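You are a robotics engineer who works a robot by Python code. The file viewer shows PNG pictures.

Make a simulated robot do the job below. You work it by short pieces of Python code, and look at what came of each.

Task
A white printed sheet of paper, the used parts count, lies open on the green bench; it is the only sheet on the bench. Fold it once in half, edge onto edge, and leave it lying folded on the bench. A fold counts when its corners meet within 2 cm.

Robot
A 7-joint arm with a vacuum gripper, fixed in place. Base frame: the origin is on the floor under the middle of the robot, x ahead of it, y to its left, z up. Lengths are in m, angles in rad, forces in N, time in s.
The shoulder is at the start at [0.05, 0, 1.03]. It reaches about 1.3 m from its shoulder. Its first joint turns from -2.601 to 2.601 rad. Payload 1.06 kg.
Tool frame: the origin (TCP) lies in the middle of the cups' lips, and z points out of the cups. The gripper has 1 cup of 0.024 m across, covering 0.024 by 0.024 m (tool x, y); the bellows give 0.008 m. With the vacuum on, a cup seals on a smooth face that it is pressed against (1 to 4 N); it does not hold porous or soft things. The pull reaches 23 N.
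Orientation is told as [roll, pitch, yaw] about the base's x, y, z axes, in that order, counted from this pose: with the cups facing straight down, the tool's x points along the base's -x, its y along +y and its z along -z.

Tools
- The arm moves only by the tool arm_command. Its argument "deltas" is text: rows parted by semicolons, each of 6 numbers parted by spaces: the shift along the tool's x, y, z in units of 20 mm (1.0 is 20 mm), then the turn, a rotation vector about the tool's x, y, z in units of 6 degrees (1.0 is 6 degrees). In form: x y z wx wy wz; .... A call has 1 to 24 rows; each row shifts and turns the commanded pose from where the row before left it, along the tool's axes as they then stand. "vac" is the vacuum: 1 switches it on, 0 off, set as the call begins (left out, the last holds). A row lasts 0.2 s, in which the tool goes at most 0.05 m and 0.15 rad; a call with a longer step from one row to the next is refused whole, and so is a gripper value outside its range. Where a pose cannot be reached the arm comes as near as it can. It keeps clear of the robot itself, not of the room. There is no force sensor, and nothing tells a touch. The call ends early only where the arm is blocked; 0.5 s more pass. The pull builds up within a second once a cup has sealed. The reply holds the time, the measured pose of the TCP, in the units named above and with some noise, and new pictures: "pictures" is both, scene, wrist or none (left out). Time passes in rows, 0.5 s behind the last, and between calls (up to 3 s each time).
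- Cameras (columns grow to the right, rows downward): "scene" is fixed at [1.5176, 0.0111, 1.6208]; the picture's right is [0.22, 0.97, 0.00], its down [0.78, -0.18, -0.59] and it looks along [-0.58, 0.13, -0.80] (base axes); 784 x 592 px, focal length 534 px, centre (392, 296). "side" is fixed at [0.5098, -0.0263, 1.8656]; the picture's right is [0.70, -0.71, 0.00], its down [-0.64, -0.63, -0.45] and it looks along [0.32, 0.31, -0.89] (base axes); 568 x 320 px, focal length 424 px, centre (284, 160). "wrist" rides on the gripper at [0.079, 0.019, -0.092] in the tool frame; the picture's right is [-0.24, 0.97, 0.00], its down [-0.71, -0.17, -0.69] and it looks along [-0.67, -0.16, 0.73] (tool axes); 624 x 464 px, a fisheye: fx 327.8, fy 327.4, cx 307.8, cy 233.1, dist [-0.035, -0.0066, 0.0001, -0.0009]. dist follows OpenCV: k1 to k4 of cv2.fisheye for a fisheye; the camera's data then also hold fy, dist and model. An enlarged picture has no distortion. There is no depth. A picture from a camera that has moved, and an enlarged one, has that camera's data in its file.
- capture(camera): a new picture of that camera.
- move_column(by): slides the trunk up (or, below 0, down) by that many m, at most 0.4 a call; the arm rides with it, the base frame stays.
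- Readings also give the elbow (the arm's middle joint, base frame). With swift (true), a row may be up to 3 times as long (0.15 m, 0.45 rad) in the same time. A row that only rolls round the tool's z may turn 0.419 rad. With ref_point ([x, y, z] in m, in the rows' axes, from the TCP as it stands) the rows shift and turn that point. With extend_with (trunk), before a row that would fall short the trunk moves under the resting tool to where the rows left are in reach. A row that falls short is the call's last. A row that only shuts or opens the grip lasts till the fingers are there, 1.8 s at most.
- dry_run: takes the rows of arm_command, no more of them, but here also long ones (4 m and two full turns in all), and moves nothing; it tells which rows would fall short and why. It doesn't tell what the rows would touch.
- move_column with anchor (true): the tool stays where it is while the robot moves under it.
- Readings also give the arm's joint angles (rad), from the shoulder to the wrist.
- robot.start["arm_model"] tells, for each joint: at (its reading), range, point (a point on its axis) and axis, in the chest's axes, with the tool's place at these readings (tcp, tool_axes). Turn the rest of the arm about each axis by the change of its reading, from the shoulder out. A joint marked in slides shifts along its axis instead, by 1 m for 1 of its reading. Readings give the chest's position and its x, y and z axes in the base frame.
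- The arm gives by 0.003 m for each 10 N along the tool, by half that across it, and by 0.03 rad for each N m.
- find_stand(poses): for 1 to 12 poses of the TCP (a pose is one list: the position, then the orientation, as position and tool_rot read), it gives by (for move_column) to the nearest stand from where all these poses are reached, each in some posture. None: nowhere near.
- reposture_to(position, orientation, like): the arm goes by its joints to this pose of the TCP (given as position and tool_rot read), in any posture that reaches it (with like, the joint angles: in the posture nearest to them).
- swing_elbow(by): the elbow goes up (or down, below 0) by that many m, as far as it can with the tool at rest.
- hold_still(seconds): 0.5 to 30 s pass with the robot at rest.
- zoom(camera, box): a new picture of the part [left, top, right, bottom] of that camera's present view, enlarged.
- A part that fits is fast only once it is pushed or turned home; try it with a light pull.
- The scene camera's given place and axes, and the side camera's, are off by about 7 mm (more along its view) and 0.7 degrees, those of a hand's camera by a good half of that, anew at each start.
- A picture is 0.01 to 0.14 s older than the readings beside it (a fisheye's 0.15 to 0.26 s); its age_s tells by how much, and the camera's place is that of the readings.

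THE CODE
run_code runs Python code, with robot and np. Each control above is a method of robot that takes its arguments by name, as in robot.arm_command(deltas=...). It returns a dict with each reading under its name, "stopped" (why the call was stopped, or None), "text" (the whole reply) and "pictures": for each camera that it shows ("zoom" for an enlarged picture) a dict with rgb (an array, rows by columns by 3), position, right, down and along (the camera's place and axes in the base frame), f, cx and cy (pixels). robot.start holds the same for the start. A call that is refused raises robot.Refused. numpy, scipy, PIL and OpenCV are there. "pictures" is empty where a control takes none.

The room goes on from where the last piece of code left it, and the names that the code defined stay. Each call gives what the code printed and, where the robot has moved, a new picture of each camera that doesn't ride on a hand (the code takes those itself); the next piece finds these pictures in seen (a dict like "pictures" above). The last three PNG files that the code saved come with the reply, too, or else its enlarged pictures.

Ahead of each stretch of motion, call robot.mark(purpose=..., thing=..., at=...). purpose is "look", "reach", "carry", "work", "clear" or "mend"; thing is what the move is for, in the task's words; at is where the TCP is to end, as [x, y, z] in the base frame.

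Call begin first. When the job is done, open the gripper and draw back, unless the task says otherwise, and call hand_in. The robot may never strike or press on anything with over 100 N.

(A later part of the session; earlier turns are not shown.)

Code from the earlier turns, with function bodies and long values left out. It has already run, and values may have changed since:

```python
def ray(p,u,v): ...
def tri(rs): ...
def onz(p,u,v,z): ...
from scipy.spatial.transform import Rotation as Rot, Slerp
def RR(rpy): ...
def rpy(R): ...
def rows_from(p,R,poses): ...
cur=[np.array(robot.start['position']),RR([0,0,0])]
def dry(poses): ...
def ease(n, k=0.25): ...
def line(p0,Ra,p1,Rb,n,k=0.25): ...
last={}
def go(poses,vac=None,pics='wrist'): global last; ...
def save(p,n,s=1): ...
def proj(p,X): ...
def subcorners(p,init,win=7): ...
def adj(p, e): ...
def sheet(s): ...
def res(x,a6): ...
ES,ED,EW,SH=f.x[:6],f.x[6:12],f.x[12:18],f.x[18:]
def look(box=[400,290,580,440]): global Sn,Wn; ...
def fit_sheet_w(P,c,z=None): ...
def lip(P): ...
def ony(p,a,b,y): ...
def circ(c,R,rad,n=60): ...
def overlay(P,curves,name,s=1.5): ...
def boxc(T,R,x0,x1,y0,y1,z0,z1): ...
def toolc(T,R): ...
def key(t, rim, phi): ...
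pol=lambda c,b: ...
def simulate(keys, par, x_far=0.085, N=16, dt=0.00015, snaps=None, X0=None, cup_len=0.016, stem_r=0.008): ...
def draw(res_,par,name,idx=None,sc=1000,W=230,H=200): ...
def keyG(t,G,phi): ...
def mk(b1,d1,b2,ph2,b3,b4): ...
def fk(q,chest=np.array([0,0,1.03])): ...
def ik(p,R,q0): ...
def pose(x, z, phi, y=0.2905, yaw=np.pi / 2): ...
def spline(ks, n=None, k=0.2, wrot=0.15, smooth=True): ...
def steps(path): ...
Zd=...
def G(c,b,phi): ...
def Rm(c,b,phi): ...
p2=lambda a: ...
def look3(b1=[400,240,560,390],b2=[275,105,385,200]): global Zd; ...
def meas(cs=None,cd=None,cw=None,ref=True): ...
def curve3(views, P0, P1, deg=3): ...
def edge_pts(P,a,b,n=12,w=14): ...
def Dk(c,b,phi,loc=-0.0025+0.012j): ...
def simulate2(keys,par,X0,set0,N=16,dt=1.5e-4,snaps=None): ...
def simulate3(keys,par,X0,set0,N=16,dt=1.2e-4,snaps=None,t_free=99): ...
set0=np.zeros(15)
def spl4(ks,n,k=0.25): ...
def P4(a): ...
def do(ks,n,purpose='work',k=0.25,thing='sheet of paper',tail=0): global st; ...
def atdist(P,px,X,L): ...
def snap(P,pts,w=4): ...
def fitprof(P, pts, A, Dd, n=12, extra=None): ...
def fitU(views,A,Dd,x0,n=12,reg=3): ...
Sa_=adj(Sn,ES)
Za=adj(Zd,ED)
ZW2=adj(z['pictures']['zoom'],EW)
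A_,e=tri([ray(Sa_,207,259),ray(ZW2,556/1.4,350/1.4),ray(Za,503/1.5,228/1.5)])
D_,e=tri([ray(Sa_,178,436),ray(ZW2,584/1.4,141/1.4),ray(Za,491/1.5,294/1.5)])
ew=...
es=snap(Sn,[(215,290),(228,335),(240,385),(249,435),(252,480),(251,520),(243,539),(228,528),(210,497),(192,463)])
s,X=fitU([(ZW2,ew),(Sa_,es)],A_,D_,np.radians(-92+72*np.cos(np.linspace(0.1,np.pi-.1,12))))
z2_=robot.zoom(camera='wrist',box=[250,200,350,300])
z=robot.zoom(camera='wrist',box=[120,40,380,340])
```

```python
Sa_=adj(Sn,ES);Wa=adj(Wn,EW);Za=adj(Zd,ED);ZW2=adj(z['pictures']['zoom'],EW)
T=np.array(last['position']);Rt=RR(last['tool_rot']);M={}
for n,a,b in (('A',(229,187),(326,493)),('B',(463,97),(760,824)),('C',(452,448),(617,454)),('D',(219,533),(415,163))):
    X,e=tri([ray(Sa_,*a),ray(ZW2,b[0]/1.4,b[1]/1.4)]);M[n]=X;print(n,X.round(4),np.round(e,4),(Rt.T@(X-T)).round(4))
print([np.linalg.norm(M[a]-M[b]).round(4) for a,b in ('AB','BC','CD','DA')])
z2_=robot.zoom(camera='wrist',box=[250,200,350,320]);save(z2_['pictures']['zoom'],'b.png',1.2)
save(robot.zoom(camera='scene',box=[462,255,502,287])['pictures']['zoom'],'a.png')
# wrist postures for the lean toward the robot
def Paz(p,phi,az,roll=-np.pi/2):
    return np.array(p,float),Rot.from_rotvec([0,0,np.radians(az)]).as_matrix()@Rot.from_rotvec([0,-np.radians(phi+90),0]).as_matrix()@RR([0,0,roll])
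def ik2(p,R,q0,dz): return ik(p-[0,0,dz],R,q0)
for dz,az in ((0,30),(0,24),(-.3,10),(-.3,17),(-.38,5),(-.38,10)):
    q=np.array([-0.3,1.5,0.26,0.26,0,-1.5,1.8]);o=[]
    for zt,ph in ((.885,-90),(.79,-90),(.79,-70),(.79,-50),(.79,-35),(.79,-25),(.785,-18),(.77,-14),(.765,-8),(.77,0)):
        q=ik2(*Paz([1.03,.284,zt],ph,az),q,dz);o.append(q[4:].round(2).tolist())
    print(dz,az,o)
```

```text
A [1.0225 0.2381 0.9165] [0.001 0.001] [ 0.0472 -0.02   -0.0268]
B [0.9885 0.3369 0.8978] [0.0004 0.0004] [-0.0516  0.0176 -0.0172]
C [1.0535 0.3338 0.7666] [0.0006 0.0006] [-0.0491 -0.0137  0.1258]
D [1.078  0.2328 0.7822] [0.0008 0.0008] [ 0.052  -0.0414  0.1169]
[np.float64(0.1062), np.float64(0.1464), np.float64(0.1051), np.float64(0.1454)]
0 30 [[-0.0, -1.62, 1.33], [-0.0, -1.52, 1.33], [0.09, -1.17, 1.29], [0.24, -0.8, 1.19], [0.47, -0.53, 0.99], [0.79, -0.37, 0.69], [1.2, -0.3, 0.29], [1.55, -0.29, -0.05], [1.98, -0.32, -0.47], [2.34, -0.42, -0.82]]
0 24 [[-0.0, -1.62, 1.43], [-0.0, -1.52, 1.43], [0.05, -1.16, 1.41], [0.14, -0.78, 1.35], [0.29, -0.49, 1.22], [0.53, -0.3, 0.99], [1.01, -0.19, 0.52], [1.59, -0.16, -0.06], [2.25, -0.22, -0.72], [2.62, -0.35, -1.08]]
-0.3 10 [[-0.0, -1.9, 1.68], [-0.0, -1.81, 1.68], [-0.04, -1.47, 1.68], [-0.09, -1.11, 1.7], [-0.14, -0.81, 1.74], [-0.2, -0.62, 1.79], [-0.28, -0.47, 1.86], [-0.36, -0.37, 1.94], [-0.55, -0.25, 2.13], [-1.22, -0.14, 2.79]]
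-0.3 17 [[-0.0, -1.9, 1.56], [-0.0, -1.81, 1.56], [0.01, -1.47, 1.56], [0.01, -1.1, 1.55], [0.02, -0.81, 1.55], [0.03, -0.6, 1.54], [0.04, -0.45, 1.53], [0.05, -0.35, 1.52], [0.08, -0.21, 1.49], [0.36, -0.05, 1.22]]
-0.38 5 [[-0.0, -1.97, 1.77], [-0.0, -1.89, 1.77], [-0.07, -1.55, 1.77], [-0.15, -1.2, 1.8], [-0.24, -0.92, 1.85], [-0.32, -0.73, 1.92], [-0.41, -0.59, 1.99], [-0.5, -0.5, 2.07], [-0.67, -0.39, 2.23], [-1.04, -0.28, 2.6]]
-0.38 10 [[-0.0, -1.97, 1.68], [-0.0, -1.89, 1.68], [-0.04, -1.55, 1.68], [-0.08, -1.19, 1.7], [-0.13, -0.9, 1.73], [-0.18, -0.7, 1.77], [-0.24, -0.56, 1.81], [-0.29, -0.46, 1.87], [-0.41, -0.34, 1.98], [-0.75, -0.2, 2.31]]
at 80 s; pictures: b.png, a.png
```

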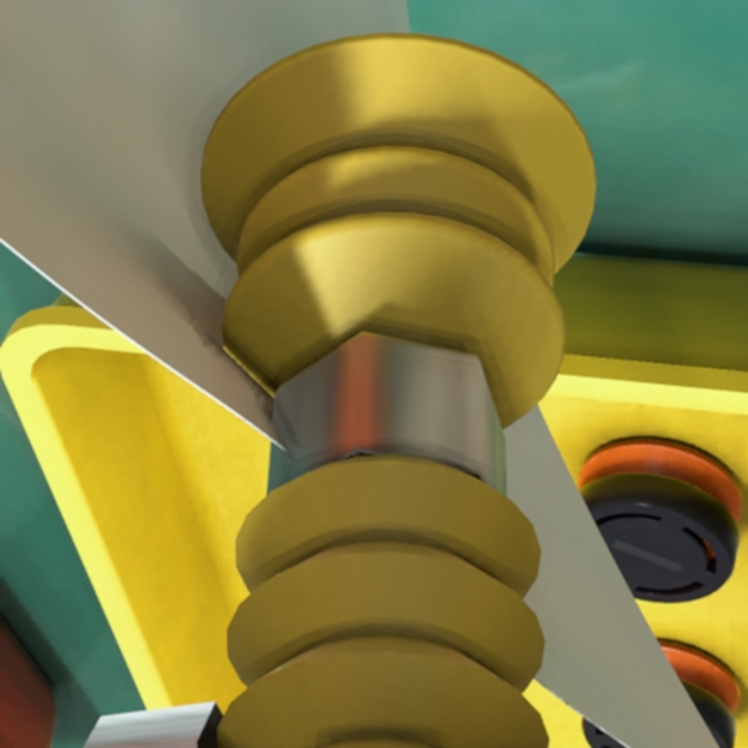

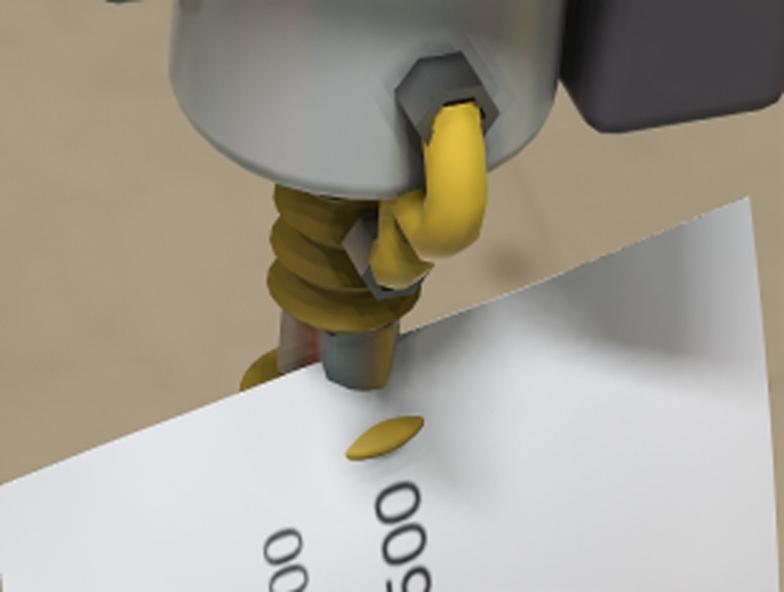

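```python
def P5(a):
    # x,y,z, phi (lean in the plane of azimuth az), az, yaw of the upright tool (deg)
    ax=np.array([np.sin(np.radians(a[4])),-np.cos(np.radians(a[4])),0])
    return np.array(a[:3],float),Rot.from_rotvec(ax*np.radians(a[3]+90)).as_matrix()@RR([0,0,np.radians(a[5])])
st=[*cur[0],-76,0,90]
print(np.abs(P5(st)[1]-cur[1]).max())
def do(ks,n,purpose='work',k=0.25,thing='sheet of paper',tail=0,run=True):
    global st
    pts=spl4([st]+ks,n,k);path=[P5(a) for a in pts];path+=[path[-1]]*tail
    d=dry(path)['text'];sp=steps(path);print(sp,d)
    if 'every row' not in d or sp[1]>0.15 or not run: return None
    robot.mark(purpose=purpose,thing=thing,at=[float(a) for a in path[-1][0]])
    r=go(path);st=list(ks[-1]);print(r['stopped']);return r
r=do([(1.035,.29,.895,-88,0,45),(1.045,.29,.895,-90,0,-5)],16,purpose='carry',k=0.25)
if r: r=do([(1.052,.29,.895,-86,10,-92)],15,purpose='carry',k=0.25)
look3([420,245,560,365],[285,105,385,195])
z=robot.zoom(camera='wrist',box=[120,40,400,340]);save(z['pictures']['zoom'],'c.png',1.4)
```

```text
0.0
[0.005 0.143] every row is in reach
clock: 83.5
position: [1.0461, 0.29, 0.8952]
tool_rot: [-0.001, 0.0, -0.091]
joint angles: [-0.284, 1.627, 0.279, 0.279, -0.002, -1.628, 0.374]
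elbow: [0.9514, 0.2645, 1.0867]
joints allow a turn about the tool's z of: [2.618, -3.316]
trunk travel left (down, up): [-0.525, 0.185]
chest position: [0.0007, 0.0007, 1.03]
chest axes: [[1.0, 0.0, -0.0001], [0.0, 1.0, -0.0001], [0.0001, 0.0001, 1.0]]
cmd [1.045 0.29  0.895] [ 0.     0.    -0.087]
None
[0.001 0.135] every row is in reach
clock: 86.9
position: [1.0525, 0.2908, 0.8972]
tool_rot: [0.064, 0.013, -1.609]
joint angles: [-0.283, 1.628, 0.276, 0.276, -0.009, -1.564, 1.894]
elbow: [0.9421, 0.2575, 1.0877]
joints allow a turn about the tool's z of: [1.047, -4.887]
trunk travel left (down, up): [-0.525, 0.185]
chest position: [0.0007, 0.0008, 1.03]
chest axes: [[1.0, 0.0, -0.0001], [0.0, 1.0, -0.0002], [0.0001, 0.0002, 1.0]]
cmd [1.052 0.29  0.895] [ 0.068  0.015 -1.605]
None
at 88 s; pictures: scene, side, s.png, d.png, c.png
```

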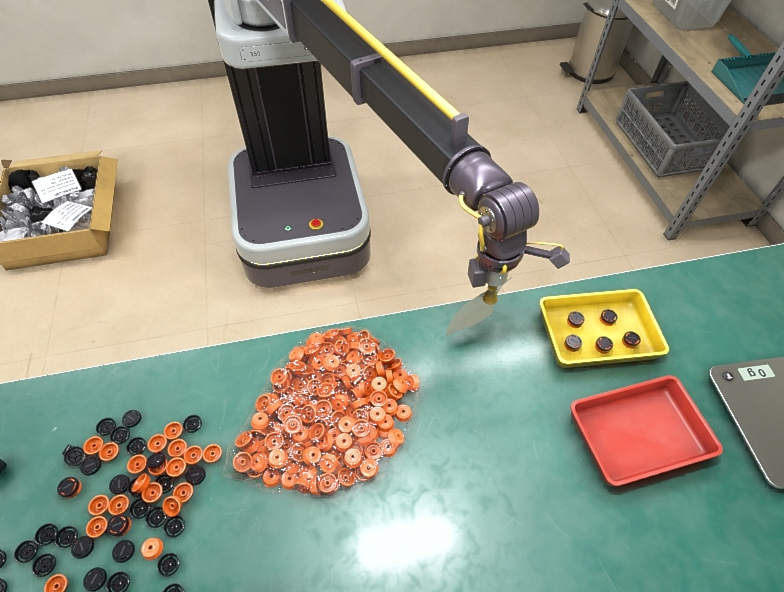

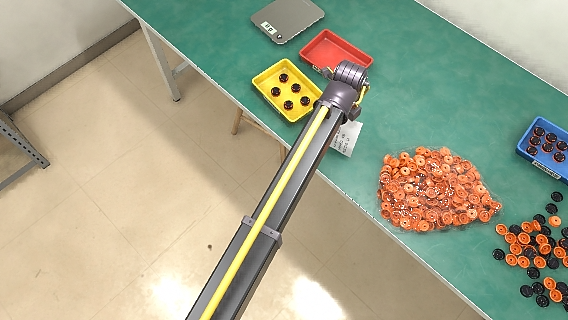

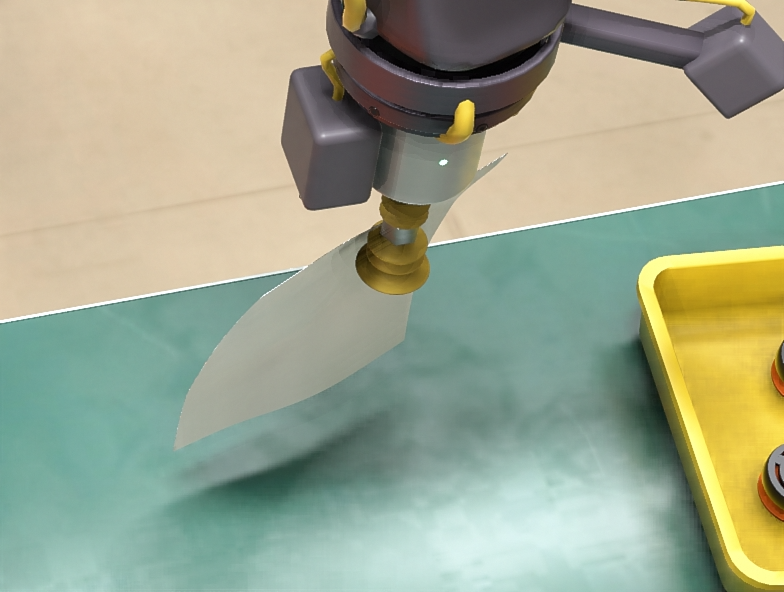

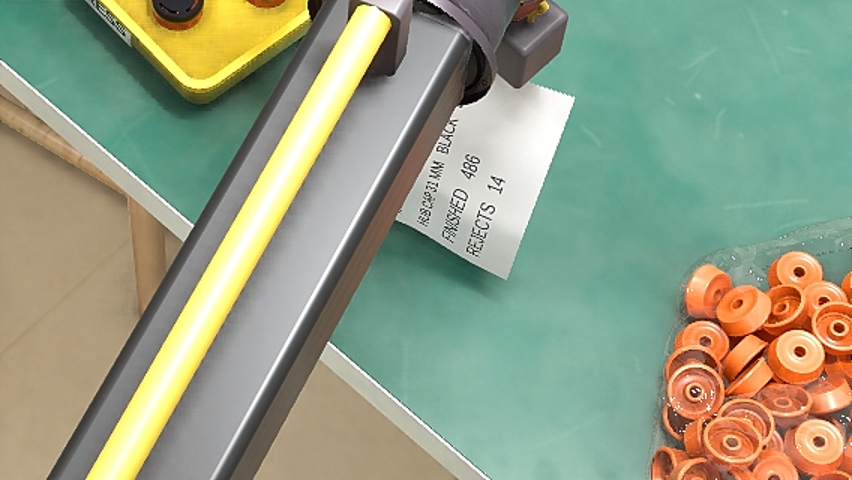

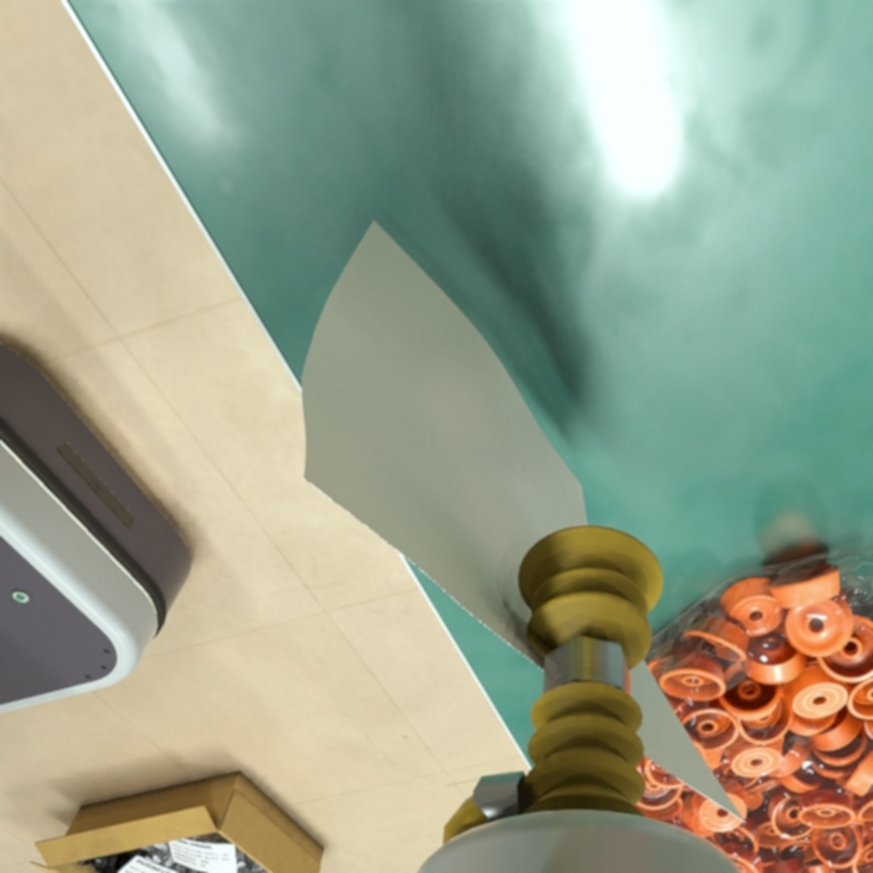

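```python
def corners(lst,zs=1.4):
    Sa_=adj(Sn,ES);Za=adj(Zd,ED);ZW2=adj(z['pictures']['zoom'],EW)
    T=np.array(last['position']);Rt=RR(last['tool_rot']);M={}
    for n,a,b,c in lst:
        rs=[]
        if a: rs.append(ray(Sa_,*a))
        if b: rs.append(ray(ZW2,b[0]/zs,b[1]/zs))
        if c: rs.append(ray(Za,c[0]/1.5,c[1]/1.5))
        X,e=tri(rs);M[n]=X;print(n,X.round(4),np.round(e,4),'tool',(Rt.T@(X-T)).round(4))
    return M
M=corners([('A',(507,153),(305,478),None),('B',(262,296),(743,820),(574,97)),('C',(174,450),(581,484),(507,280)),('D',(405,341),(374,220),None)])
for a,b in ('AB','DC'):
    d=M[a]-M[b];print(a,b,(M[a]+M[b])/2,np.degrees(np.arctan2(-d[0],d[1])))
print(np.round(ik2(cur[0],cur[1],np.array(last['joint angles']),-0.3),3))
```

```text
A [1.0301 0.3344 0.9179] [0.0009 0.0009] tool [ 0.0429 -0.0227 -0.0216]
B [1.0673 0.2374 0.9158] [0.0008 0.0017 0.0013] tool [-0.0526  0.018  -0.0182]
C [1.0364 0.2297 0.7718] [0.0016 0.0022 0.0009] tool [-0.0633 -0.0217  0.1235]
D [1.0093 0.3301 0.7752] [0.0011 0.0011] tool [ 0.036  -0.0524  0.1193]
A B [1.04868624 0.28586698 0.91685435] 20.952951599184246
D C [1.02288485 0.27987404 0.77350474] 15.105429842300834
[-0.283  1.905  0.305  0.305 -0.008 -1.836  1.887]
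at 88 s; pictures: none, as the robot has not moved
```

```python
r=do([(1.050,.290,.876,-86,10,-96),(1.041,.288,.855,-87,10,-91),(1.027,.2855,.822,-88,10,-80)],16,k=0.25)
look3([420,265,550,365],[285,105,385,195])
z=robot.zoom(camera='wrist',box=[120,40,400,340]);save(z['pictures']['zoom'],'c.png',1.4)
```

```text
[0.007 0.034] every row is in reach
clock: 91.2
position: [1.0271, 0.2864, 0.8235]
tool_rot: [0.036, 0.003, -1.393]
joint angles: [-0.286, 1.557, 0.265, 0.265, 0.0, -1.522, 1.681]
elbow: [0.9277, 0.2568, 1.0168]
joints allow a turn about the tool's z of: [1.222, -4.538]
trunk travel left (down, up): [-0.525, 0.185]
chest position: [0.0006, 0.0007, 1.03]
chest axes: [[1.0, 0.0, 0.0], [0.0, 1.0, -0.0001], [0.0, 0.0001, 1.0]]
cmd [1.027  0.2855 0.822 ] [ 0.035  0.    -1.396]
None
at 91 s; pictures: scene, side, s.png, d.png, c.png
```

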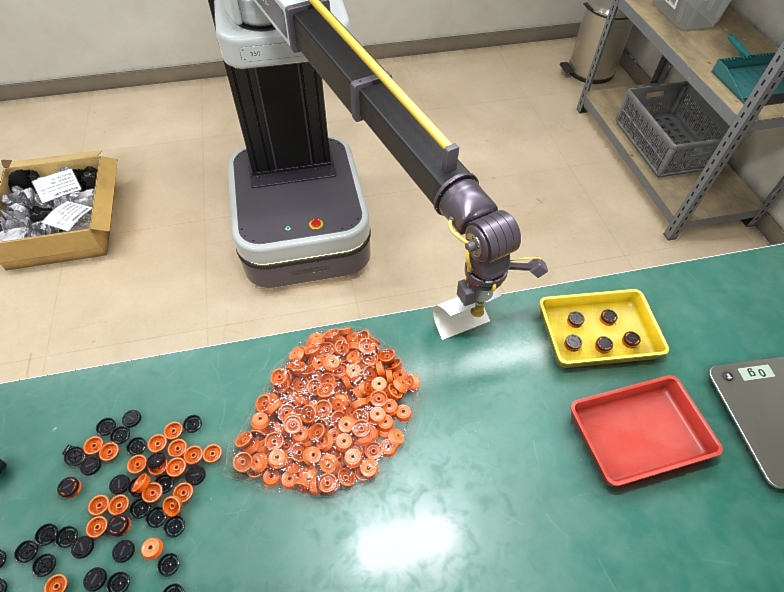

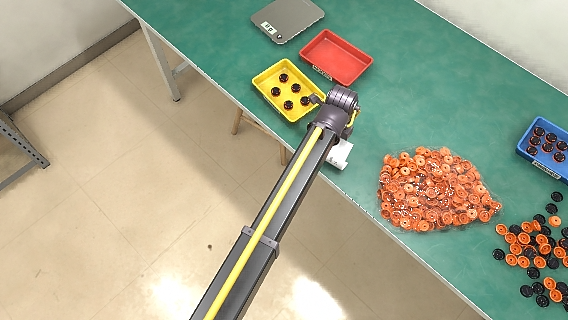

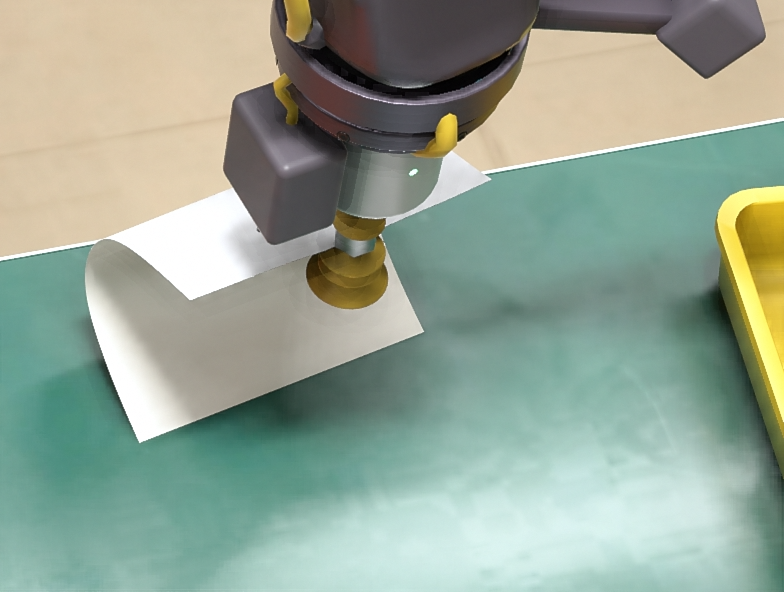

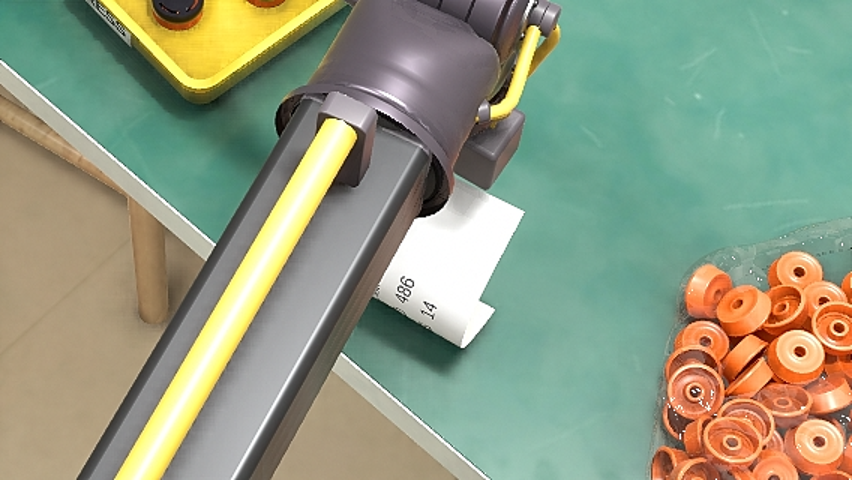

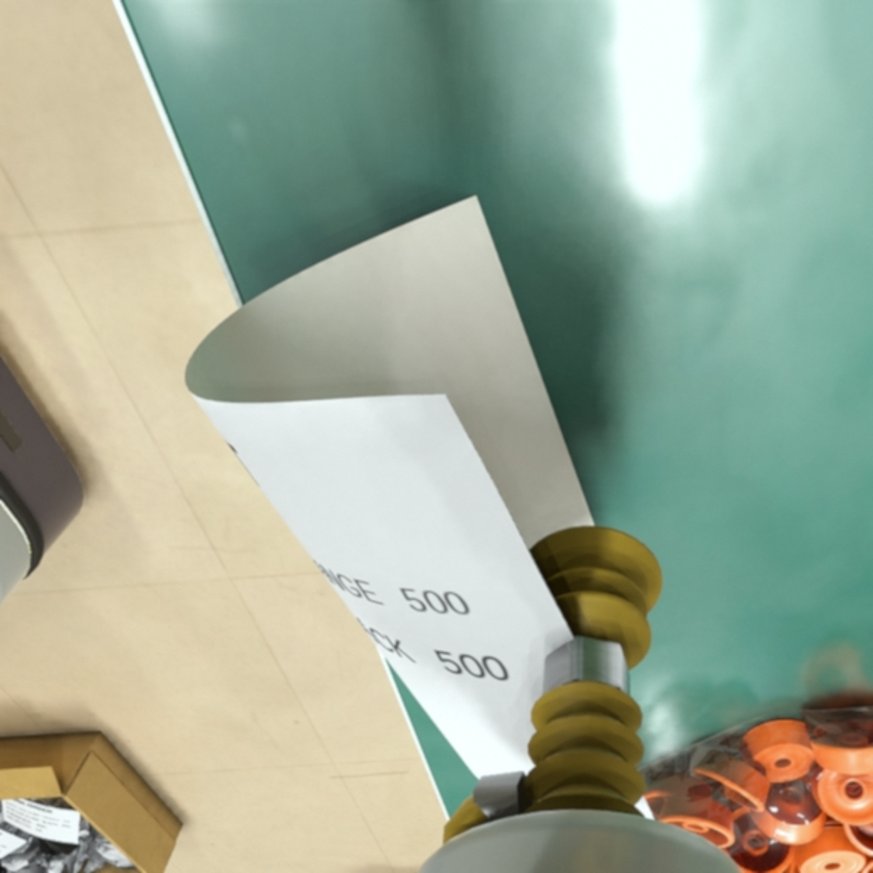

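```python
M=corners([('A',(491,179),(446,394),None),('B',(191,299),None,(524,212)),('C',(140,442),None,(495,310)),('D',(423,331),(476,196),None)])
for a,b in ('AB','DC'):
    d=M[a]-M[b];print(a,b,(M[a]+M[b])/2,np.degrees(np.arctan2(-d[0],d[1])))
print(np.round(ik2(cur[0],cur[1],np.array(last['joint angles']),-0.33),3))
robot.mark(purpose='work',thing='sheet of paper',at=[float(a) for a in cur[0]])
r=robot.move_column(by=-0.33,anchor=True);print(r['text']);last=r
look3([420,265,550,365],[285,105,385,195])
z=robot.zoom(camera='wrist',box=[120,40,400,340]);save(z['pictures']['zoom'],'c.png',1.4)
```

```text
A [1.0143 0.3342 0.8416] [0.0012 0.0012] tool [ 0.0494 -0.0035 -0.0181]
B [1.0369 0.232  0.8437] [0.0001 0.0001] tool [-0.0552  0.0007 -0.0203]
C [1.0276 0.2274 0.7491] [0. 0.] tool [-0.0583 -0.0126  0.0739]
D [1.0077 0.3311 0.748 ] [0.0019 0.0019] tool [ 0.0472 -0.0139  0.0751]
A B [1.02558314 0.28311707 0.84263711] 12.474555242636514
D C [1.01768211 0.27928103 0.74855444] 10.855381509771833
[-0.285  1.873  0.289  0.289 -0.004 -1.838  1.68 ]
clock: 96.6
position: [1.0271, 0.2861, 0.8243]
tool_rot: [0.036, 0.003, -1.393]
joint angles: [-0.284, 1.874, 0.29, 0.29, 0.0, -1.84, 1.681]
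elbow: [0.9299, 0.2555, 0.9865]
trunk travel left (down, up): [-0.195, 0.515]
chest position: [0.0013, 0.0003, 0.7]
chest axes: [[1.0, 0.0, -0.0001], [0.0, 1.0, -0.0001], [0.0001, 0.0001, 1.0]]
at 97 s; pictures: scene, side, s.png, d.png, c.png
```

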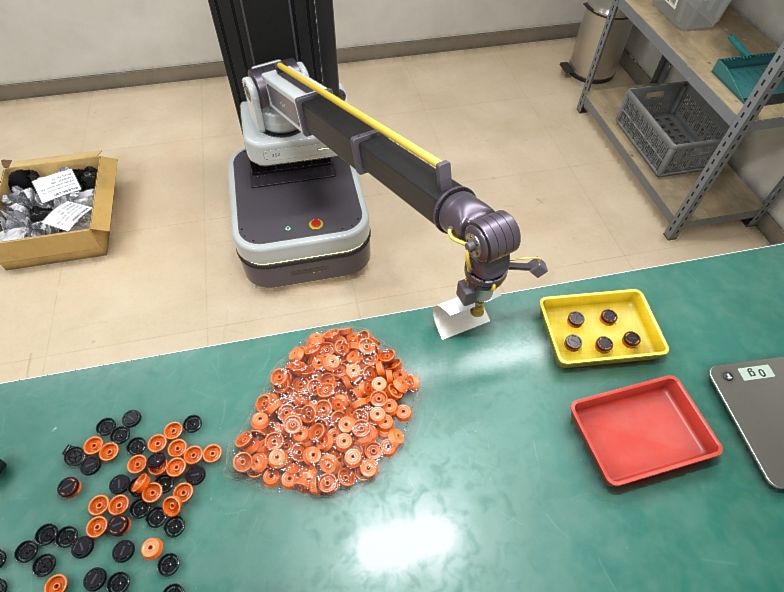

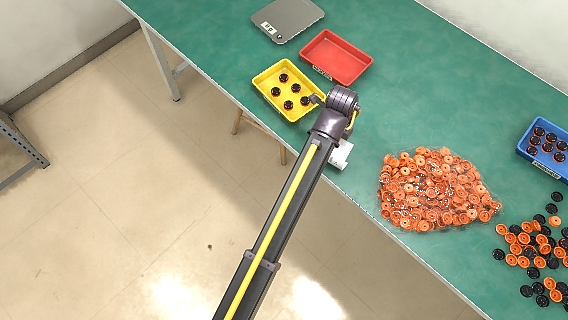

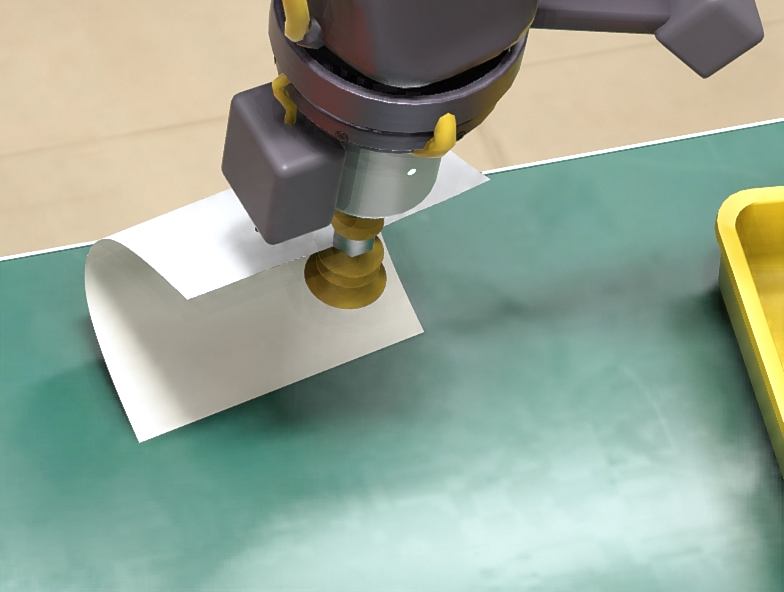

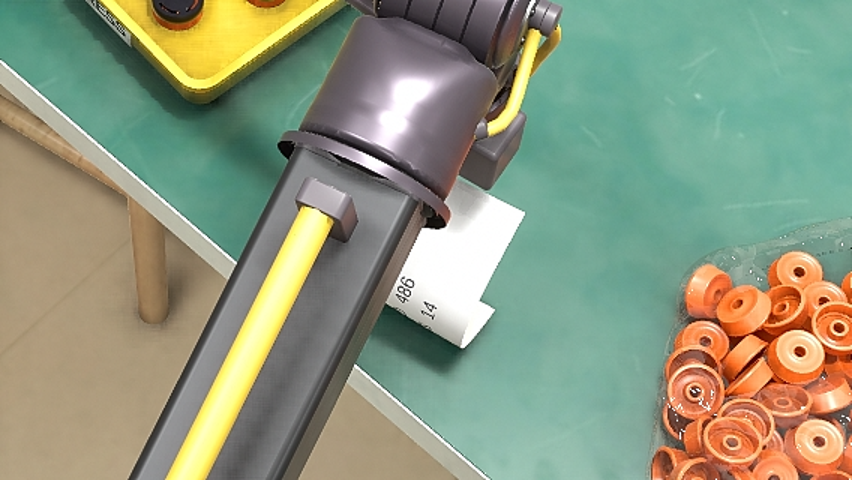

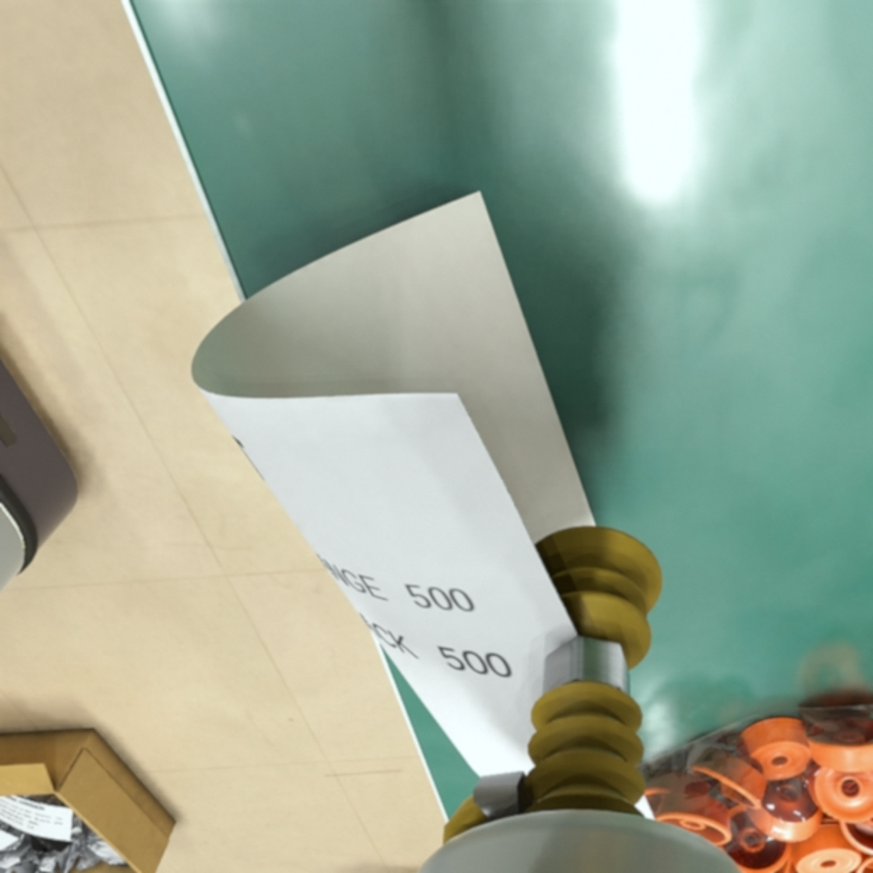

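```python
def simulate4(keys,par,X0,N=16,dt=1.2e-4,snaps=None):
    par=np.array(par,float);nb=len(par);keys=np.array(keys,float)
    if keys.ndim==2: keys=np.repeat(keys[None],nb,0)
    L=0.148;l=L/N;rad=0.0008
    X=np.zeros((nb,N+1),complex);X[:]=X0
    V=np.zeros_like(X);m=np.ones(N+1);m[[0,-1]]=0.6
    mg=np.ones(N+1);mg[[0,-1]]=0.5
    kb=(9.81*par[:,3]**3/l/l)[:,None];ka=1.6e7;kc=5e6;cc=500.;th0=np.zeros((nb,N-1))-set0*par[:,5:6];thy=(par[:,4]*l)[:,None]
    mub=par[:,0:1]
    BX=[[(-.098,-.055,-.019,.019,2),(-.14,-.098,-.033,.033,2),(-.005,0,-.012,.012,1)] for q in par]
    bc=np.array([[(b[0]+b[1])/2+1j*(b[2]+b[3])/2 for b in bx] for bx in BX])[:,None];bh=np.array([[(b[1]-b[0])/2+1j*(b[3]-b[2])/2 for b in bx] for bx in BX])[:,None]
    bmu=np.stack([par[:,b[4]] for b in BX[0]],-1)[:,None,:]
    cor=np.array([[-.055-.019j,-.098-.033j] for q in par]);cmu=np.stack([par[:,2],par[:,2],par[:,0]],-1)
    sb=np.zeros((nb,N+1));sn=np.zeros((nb,N+1,3));sc=np.zeros((nb,3));pin=-.019+0j
    T=keys[0,-1,0];ns=int(T/dt);ts=np.arange(ns+1)*dt
    G_=np.array([np.interp(ts,k[:,0],k[:,1])+1j*np.interp(ts,k[:,0],k[:,2]) for k in keys]).T[...,None].copy()
    E=np.array([np.exp(1j*np.radians(np.interp(ts,k[:,0],k[:,3]))) for k in keys]).T[...,None].copy();P=G_-pin*E
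    snaps=keys[0,:,0] if snaps is None else snaps
    si={min(int(t/dt),ns-1) for t in snaps};out=[];ib=np.arange(nb)[:,None];z1_=np.zeros((nb,1))
    def fr(s,vt,fn,mu):
        s=s+vt*dt;ft=-kc*s-cc*0.5*vt;lim=mu*fn;f2=np.minimum(np.maximum(ft,-lim),lim);return np.minimum(np.maximum(s,-lim/kc),lim/kc),f2
    for i in range(ns):
        d=X[:,1:]-X[:,:-1];dl=np.abs(d);e=d/dl;dv=(V[:,1:]-V[:,:-1])*e.conj()
        th=np.angle(e[:,1:]*e[:,:-1].conj());th0=np.minimum(np.maximum(th0,th-thy),th+thy)
        om=dv.imag/dl;M=kb*(th-th0+1.5e-4*(om[:,1:]-om[:,:-1]))
        Q=np.zeros((nb,N));Q[:,1:]-=M;Q[:,:-1]+=M
        f=(-(ka*(dl-l)+600*dv.real)+1j*Q/dl)*e
        F=-9.81j*mg-(40 if ts[i]<.2 else 8)*V*m;F[:,1:]+=f;F[:,:-1]-=f
        pen=(rad-X.imag);on=(pen>0)&(X.real>0)&(pen<0.004)
        fn=np.maximum(0,kc*pen-cc*V.imag)*on;sb,ft=fr(sb,V.real,fn,mub+(ts[i]<.2));F+=ft+1j*fn
        p,Ei=P[i],E[i];vp=(P[i+1]-p)/dt;vE=(E[i+1]-Ei)/dt
        F[:,:1]+=kc*(p+Ei*pin-X[:,:1])+cc*(vp+vE*pin-V[:,:1])
        Y=(X-p)*Ei.conj();Vr=(V-vp-vE*Y)*Ei.conj()
        q=Y[...,None]-bc;ax=np.abs(q.real)-bh.real;ay=np.abs(q.imag)-bh.imag
        pen=rad-np.maximum(ax,ay);on=(pen>0)&(np.minimum(ax,ay)<0)
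        n=np.where(ax>ay,np.sign(q.real),1j*np.sign(q.imag));w=Vr[...,None]*n.conj()
        fn=np.maximum(0,kc*pen-cc*w.real)*on;sn,ft=fr(sn,w.imag,fn,bmu);F+=((fn+1j*ft)*n).sum(-1)*Ei
        Cw=np.hstack([p+Ei*cor,z1_]);Cv=np.hstack([vp+vE*cor,z1_])
        j=np.abs((X[:,None,1:]-0.5*d[:,None])-Cw[...,None]).argmin(-1)
        xj=X[ib,j];dj=d[ib,j];t=np.minimum(np.maximum(((Cw-xj)/dj).real,0),1);D_=xj+t*dj-Cw
        ds=np.abs(D_)+1e-12;pen=rad-ds;n=D_/ds
        w=(V[ib,j]*(1-t)+V[ib,j+1]*t-Cv)*n.conj()
        fn=np.maximum(0,kc*pen-cc*w.real)*(pen>0);sc,ft=fr(sc,w.imag,fn,cmu);G=(fn+1j*ft)*n
        np.add.at(F,(ib+0*j,j),G*(1-t));np.add.at(F,(ib+0*j,j+1),G*t)
        V=V+dt*F/m;X=X+dt*V
        if i in si: out.append((ts[i],X.copy(),p[:,0],Ei[:,0],th0.copy()))
    return out,BX
ang=np.radians(-95-70*np.cos((np.arange(16)+.5)/16*np.pi));X0=np.r_[0,np.cumsum(.148/16*np.exp(1j*ang))];X0=X0-X0[-1]+0.070+0.0008j;print(X0[0])
keys=[(0,X0[0].real,X0[0].imag,-88),(.25,X0[0].real,X0[0].imag,-88),(.7,.072,.07,-55),(1.1,.069,.052,-28),(1.4,.067,.042,-14),(1.7,.066,.031,-6),(2.0,.066,.024,-3),(2.2,.066,.021,-1),(2.7,.068,.07,-10)]
par=[(.2,1,.3,.08,1e3,20),(.3,1,.3,.08,1e3,20),(.3,1,1,.08,70,20),(.25,1,.5,.08,100,20),(.4,1,1,.065,70,20)]
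R_=simulate4(keys,par,X0,snaps=[.25,.7,1.1,1.4,1.7,2.0,2.2,2.7]);draw(R_,par,'a.png')
for o in R_[0]: print(round(o[0],1),(o[1][:,-1].real*1000).round())
```

```text
(0.07851653185838092+0.09814440457942707j)
0.2 [70. 70. 70. 70. 70.]
0.7 [70. 70. 70. 70. 70.]
1.1 [70. 70. 70. 70. 70.]
1.4 [70. 70. 70. 70. 70.]
1.7 [70. 70. 70. 70. 70.]
2.0 [70. 70. 70. 70. 70.]
2.2 [69. 69. 70. 70. 71.]
2.7 [ 75.  70. 113. 107. 114.]
at 97 s; pictures: a.png
```

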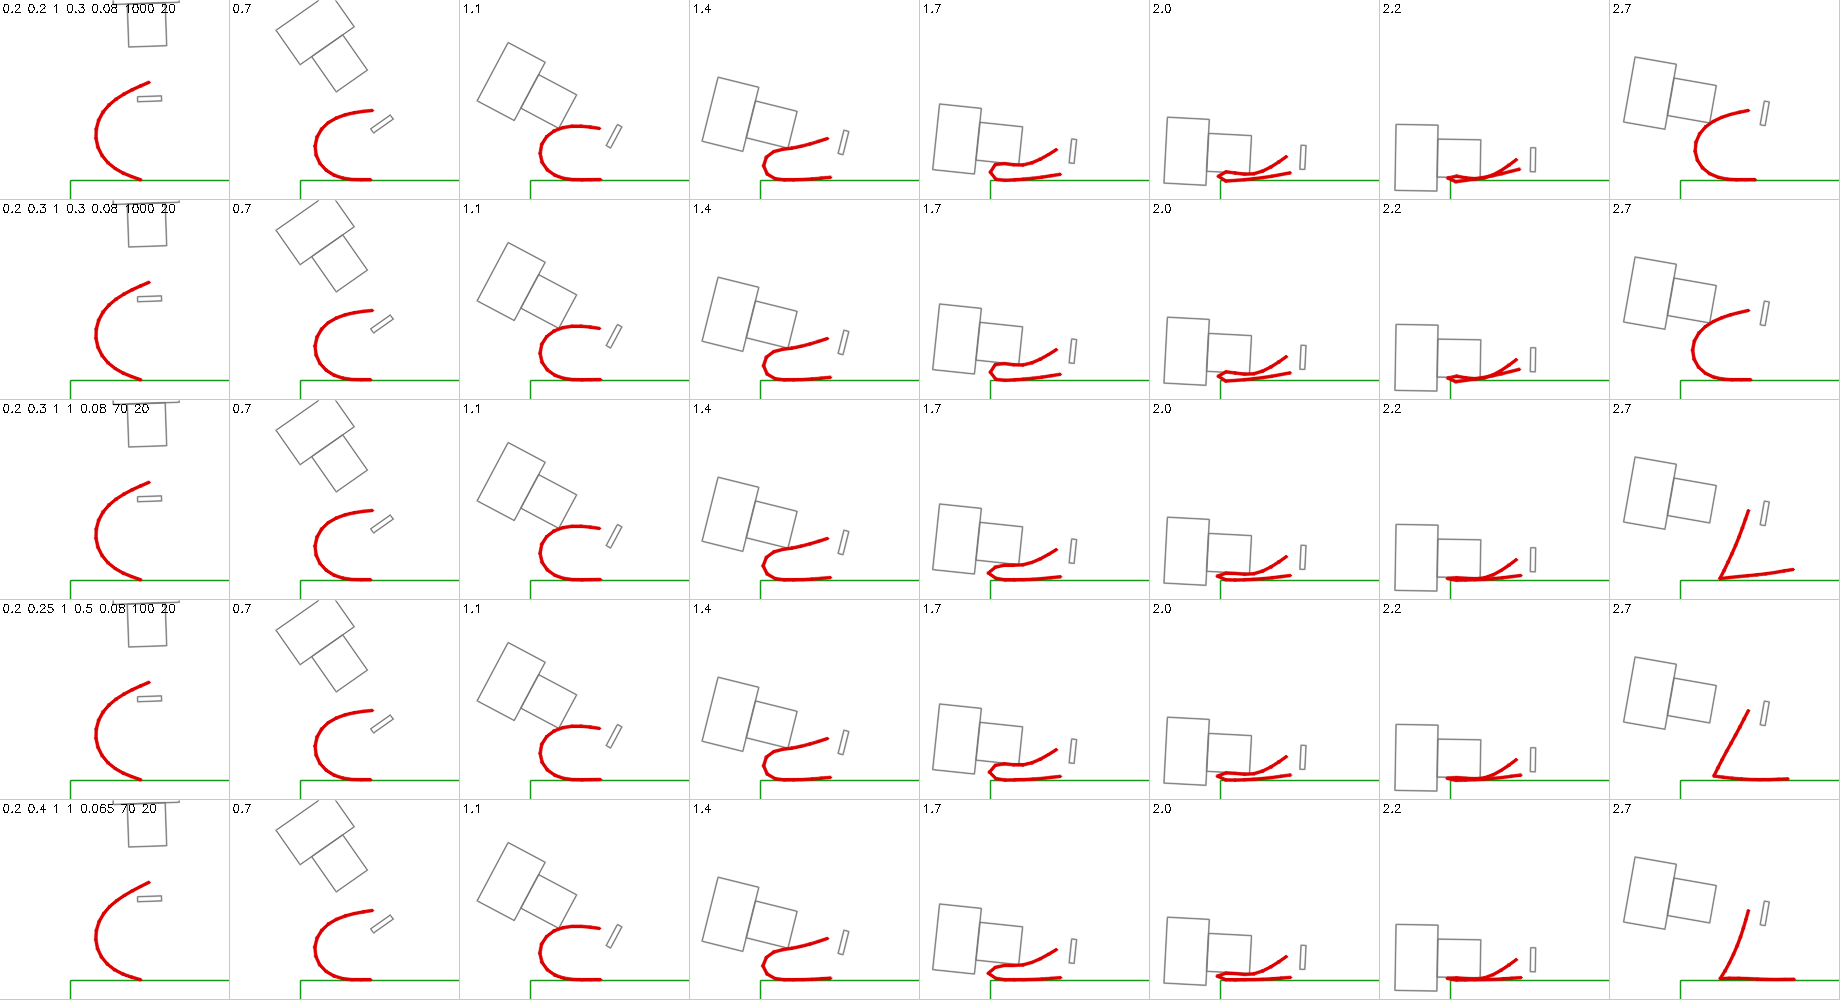

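```python
AZ=10.9;Bc=np.array([1.0177,0.2793,0.7495])
dA=np.array([np.cos(np.radians(AZ)),np.sin(np.radians(AZ)),0]);vA=np.array([-dA[1],dA[0],0])
def PK(e,h,phi,lat=0.003):
    pin=Bc+e*dA+lat*vA+[0,0,h]-np.array([0.0005,0.0005,0.0005])
    t=pin+0.019*(np.cos(np.radians(phi))*dA+[0,0,np.sin(np.radians(phi))])
    return (*t,phi,AZ,AZ-90)
print(st,PK(0.0095,.094,-88,.005))
r=do([PK(.005,.080,-68),PK(.002,.068,-52),PK(-.001,.053,-28),PK(-.003,.043,-14)],22,k=0.25)
look3([410,260,540,360],[280,115,380,205])
z=robot.zoom(camera='wrist',box=[100,60,420,400]);save(z['pictures']['zoom'],'c.png',1.4)
```

```text
[1.027, 0.2855, 0.822, -88, 10, -80] (np.float64(1.026234257987926), np.float64(0.28563158765187874), np.float64(0.8240115742866373), -88, 10.9, -79.1)
[0.003 0.079] every row is in reach
clock: 101.4
position: [1.0307, 0.287, 0.7889]
tool_rot: [1.327, -0.001, -1.382]
joint angles: [-0.305, 1.731, 0.183, 0.183, -0.278, -0.417, 1.852]
elbow: [0.7572, 0.2214, 0.8188]
joints allow a turn about the tool's z of: [1.047, -4.887]
trunk travel left (down, up): [-0.195, 0.515]
chest position: [0.0014, 0.0003, 0.7]
chest axes: [[1.0, 0.0, -0.0001], [0.0, 1.0, -0.0001], [0.0001, 0.0001, 1.0]]
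cmd [1.0318 0.2847 0.7874] [ 1.326 -0.    -1.381]
None
at 101 s; pictures: scene, side, s.png, d.png, c.png
```

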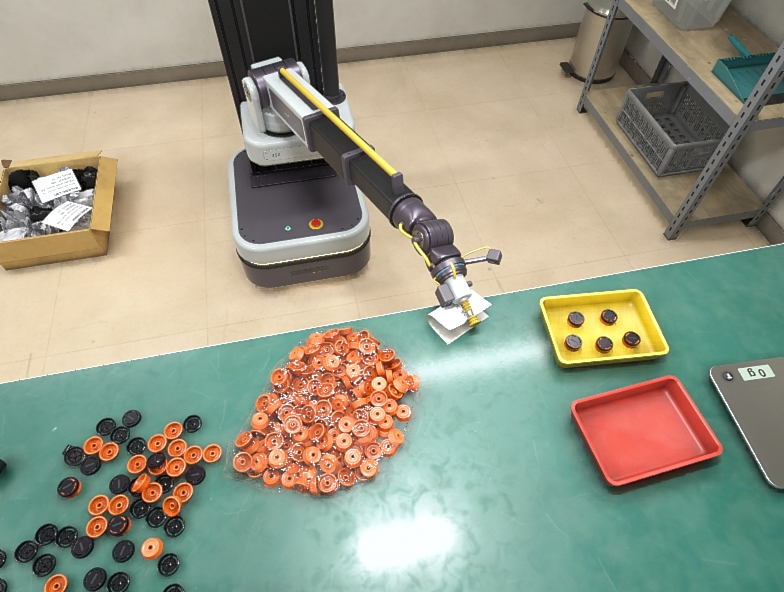

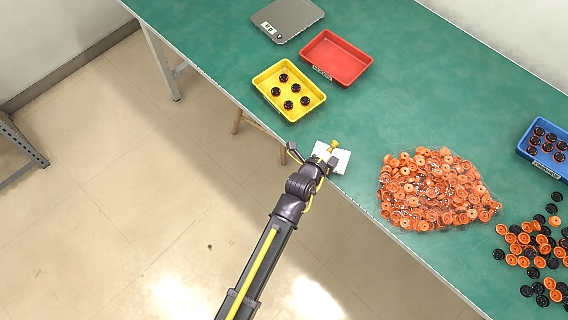

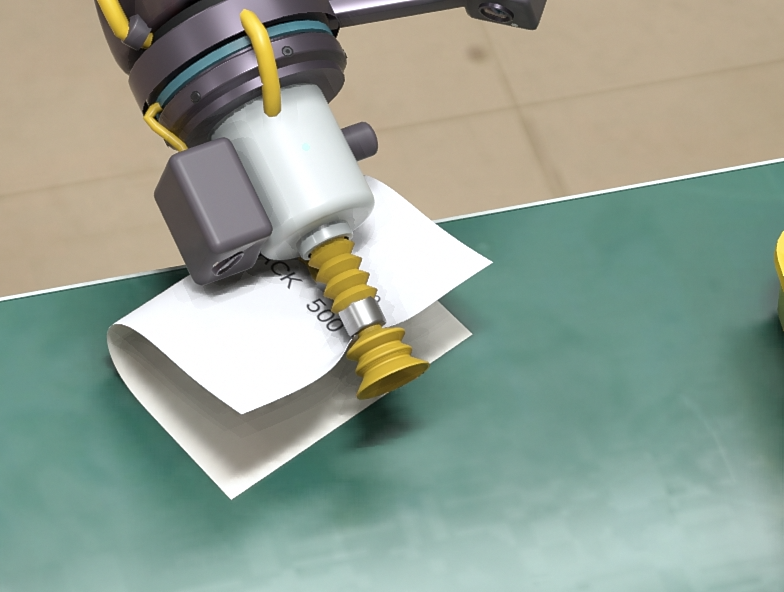

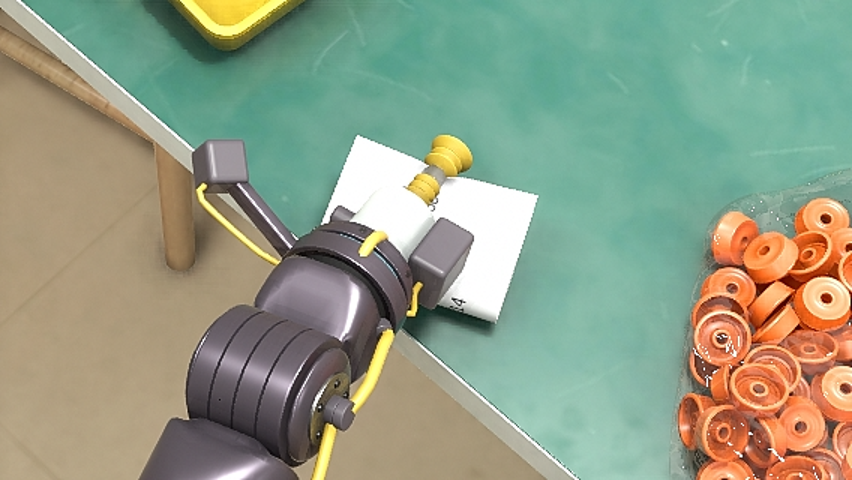

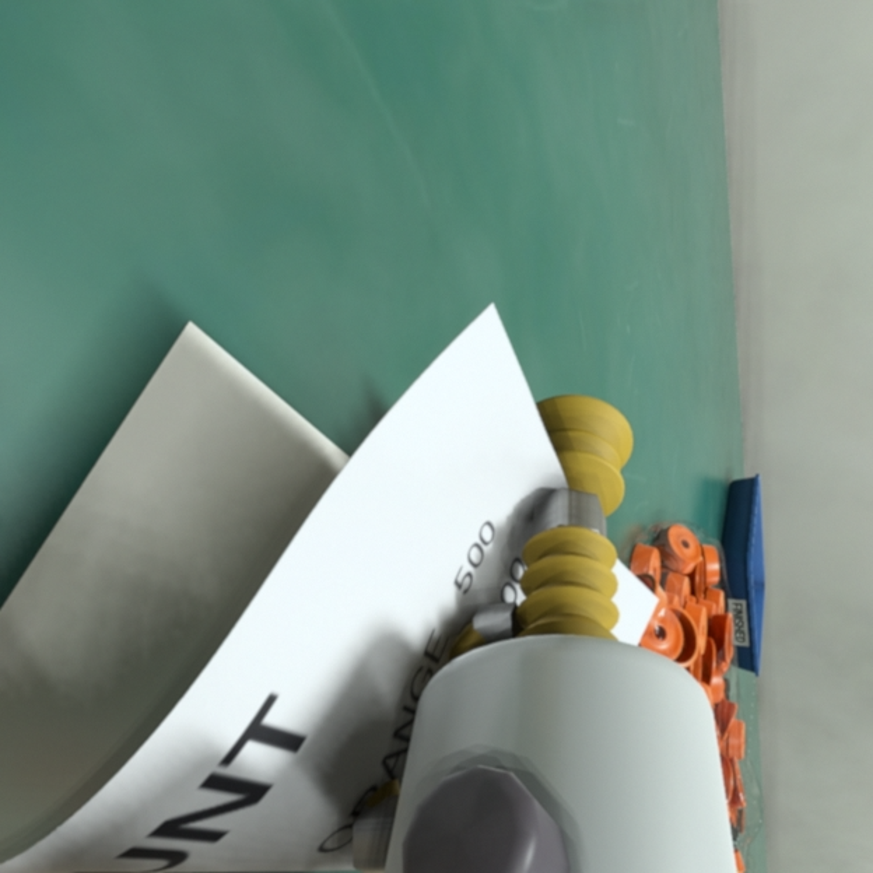

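```python
M=corners([('A',(493,263),(493,302),(357,135)),('B',(243,414),(659,599),(538,196)),('D',(472,335),(190,321),None)])
Sa_=adj(Sn,ES)
M['C']=np.array(atdist(Sa_,(232,499),M['D'],0.1048)[-1]);print('C',atdist(Sa_,(232,499),M['D'],0.1048),onz(Sa_,232,499,0.7505))
for n in 'ABCD': print(n,'along',((M[n]-Bc)@dA).round(4),'lat',((M[n]-Bc)@vA).round(4),'h',(M[n][2]-0.7495).round(4))
T=np.array(last['position']);Rt=RR(last['tool_rot'])
cs=[(circ(T-Rt[:,2]*d,Rt,r_),(255,0,0)) for d,r_ in ((0,.012),(.055,.019),(.098,.0325),(.112,.036))]
overlay(Sa_,cs,'a.png');overlay(adj(Zd,ED),cs,'b.png',2)
```

```text
A [1.0001 0.3288 0.7968] [0.0011 0.002  0.0011] tool [ 0.0468  0.0024 -0.0234]
B [1.0393 0.234  0.7995] [0.0004 0.0019 0.0016] tool [-0.0537  0.0099 -0.004 ]
D [0.9976 0.3309 0.7504] [0.0017 0.0017] tool [ 0.0493 -0.0432 -0.0142]
C [array([1.0397, 0.2349, 0.7492]), array([1.0023, 0.2523, 0.6812])] [1.04041262 0.23455346 0.7505    ]
A along -0.0079 lat 0.0519 h 0.0473
B along 0.0127 lat -0.0486 h 0.05
C along -0.0202 lat -0.0236 h -0.0683
D along -0.01 lat 0.0544 h 0.0009
at 101 s; pictures: a.png, b.png
```

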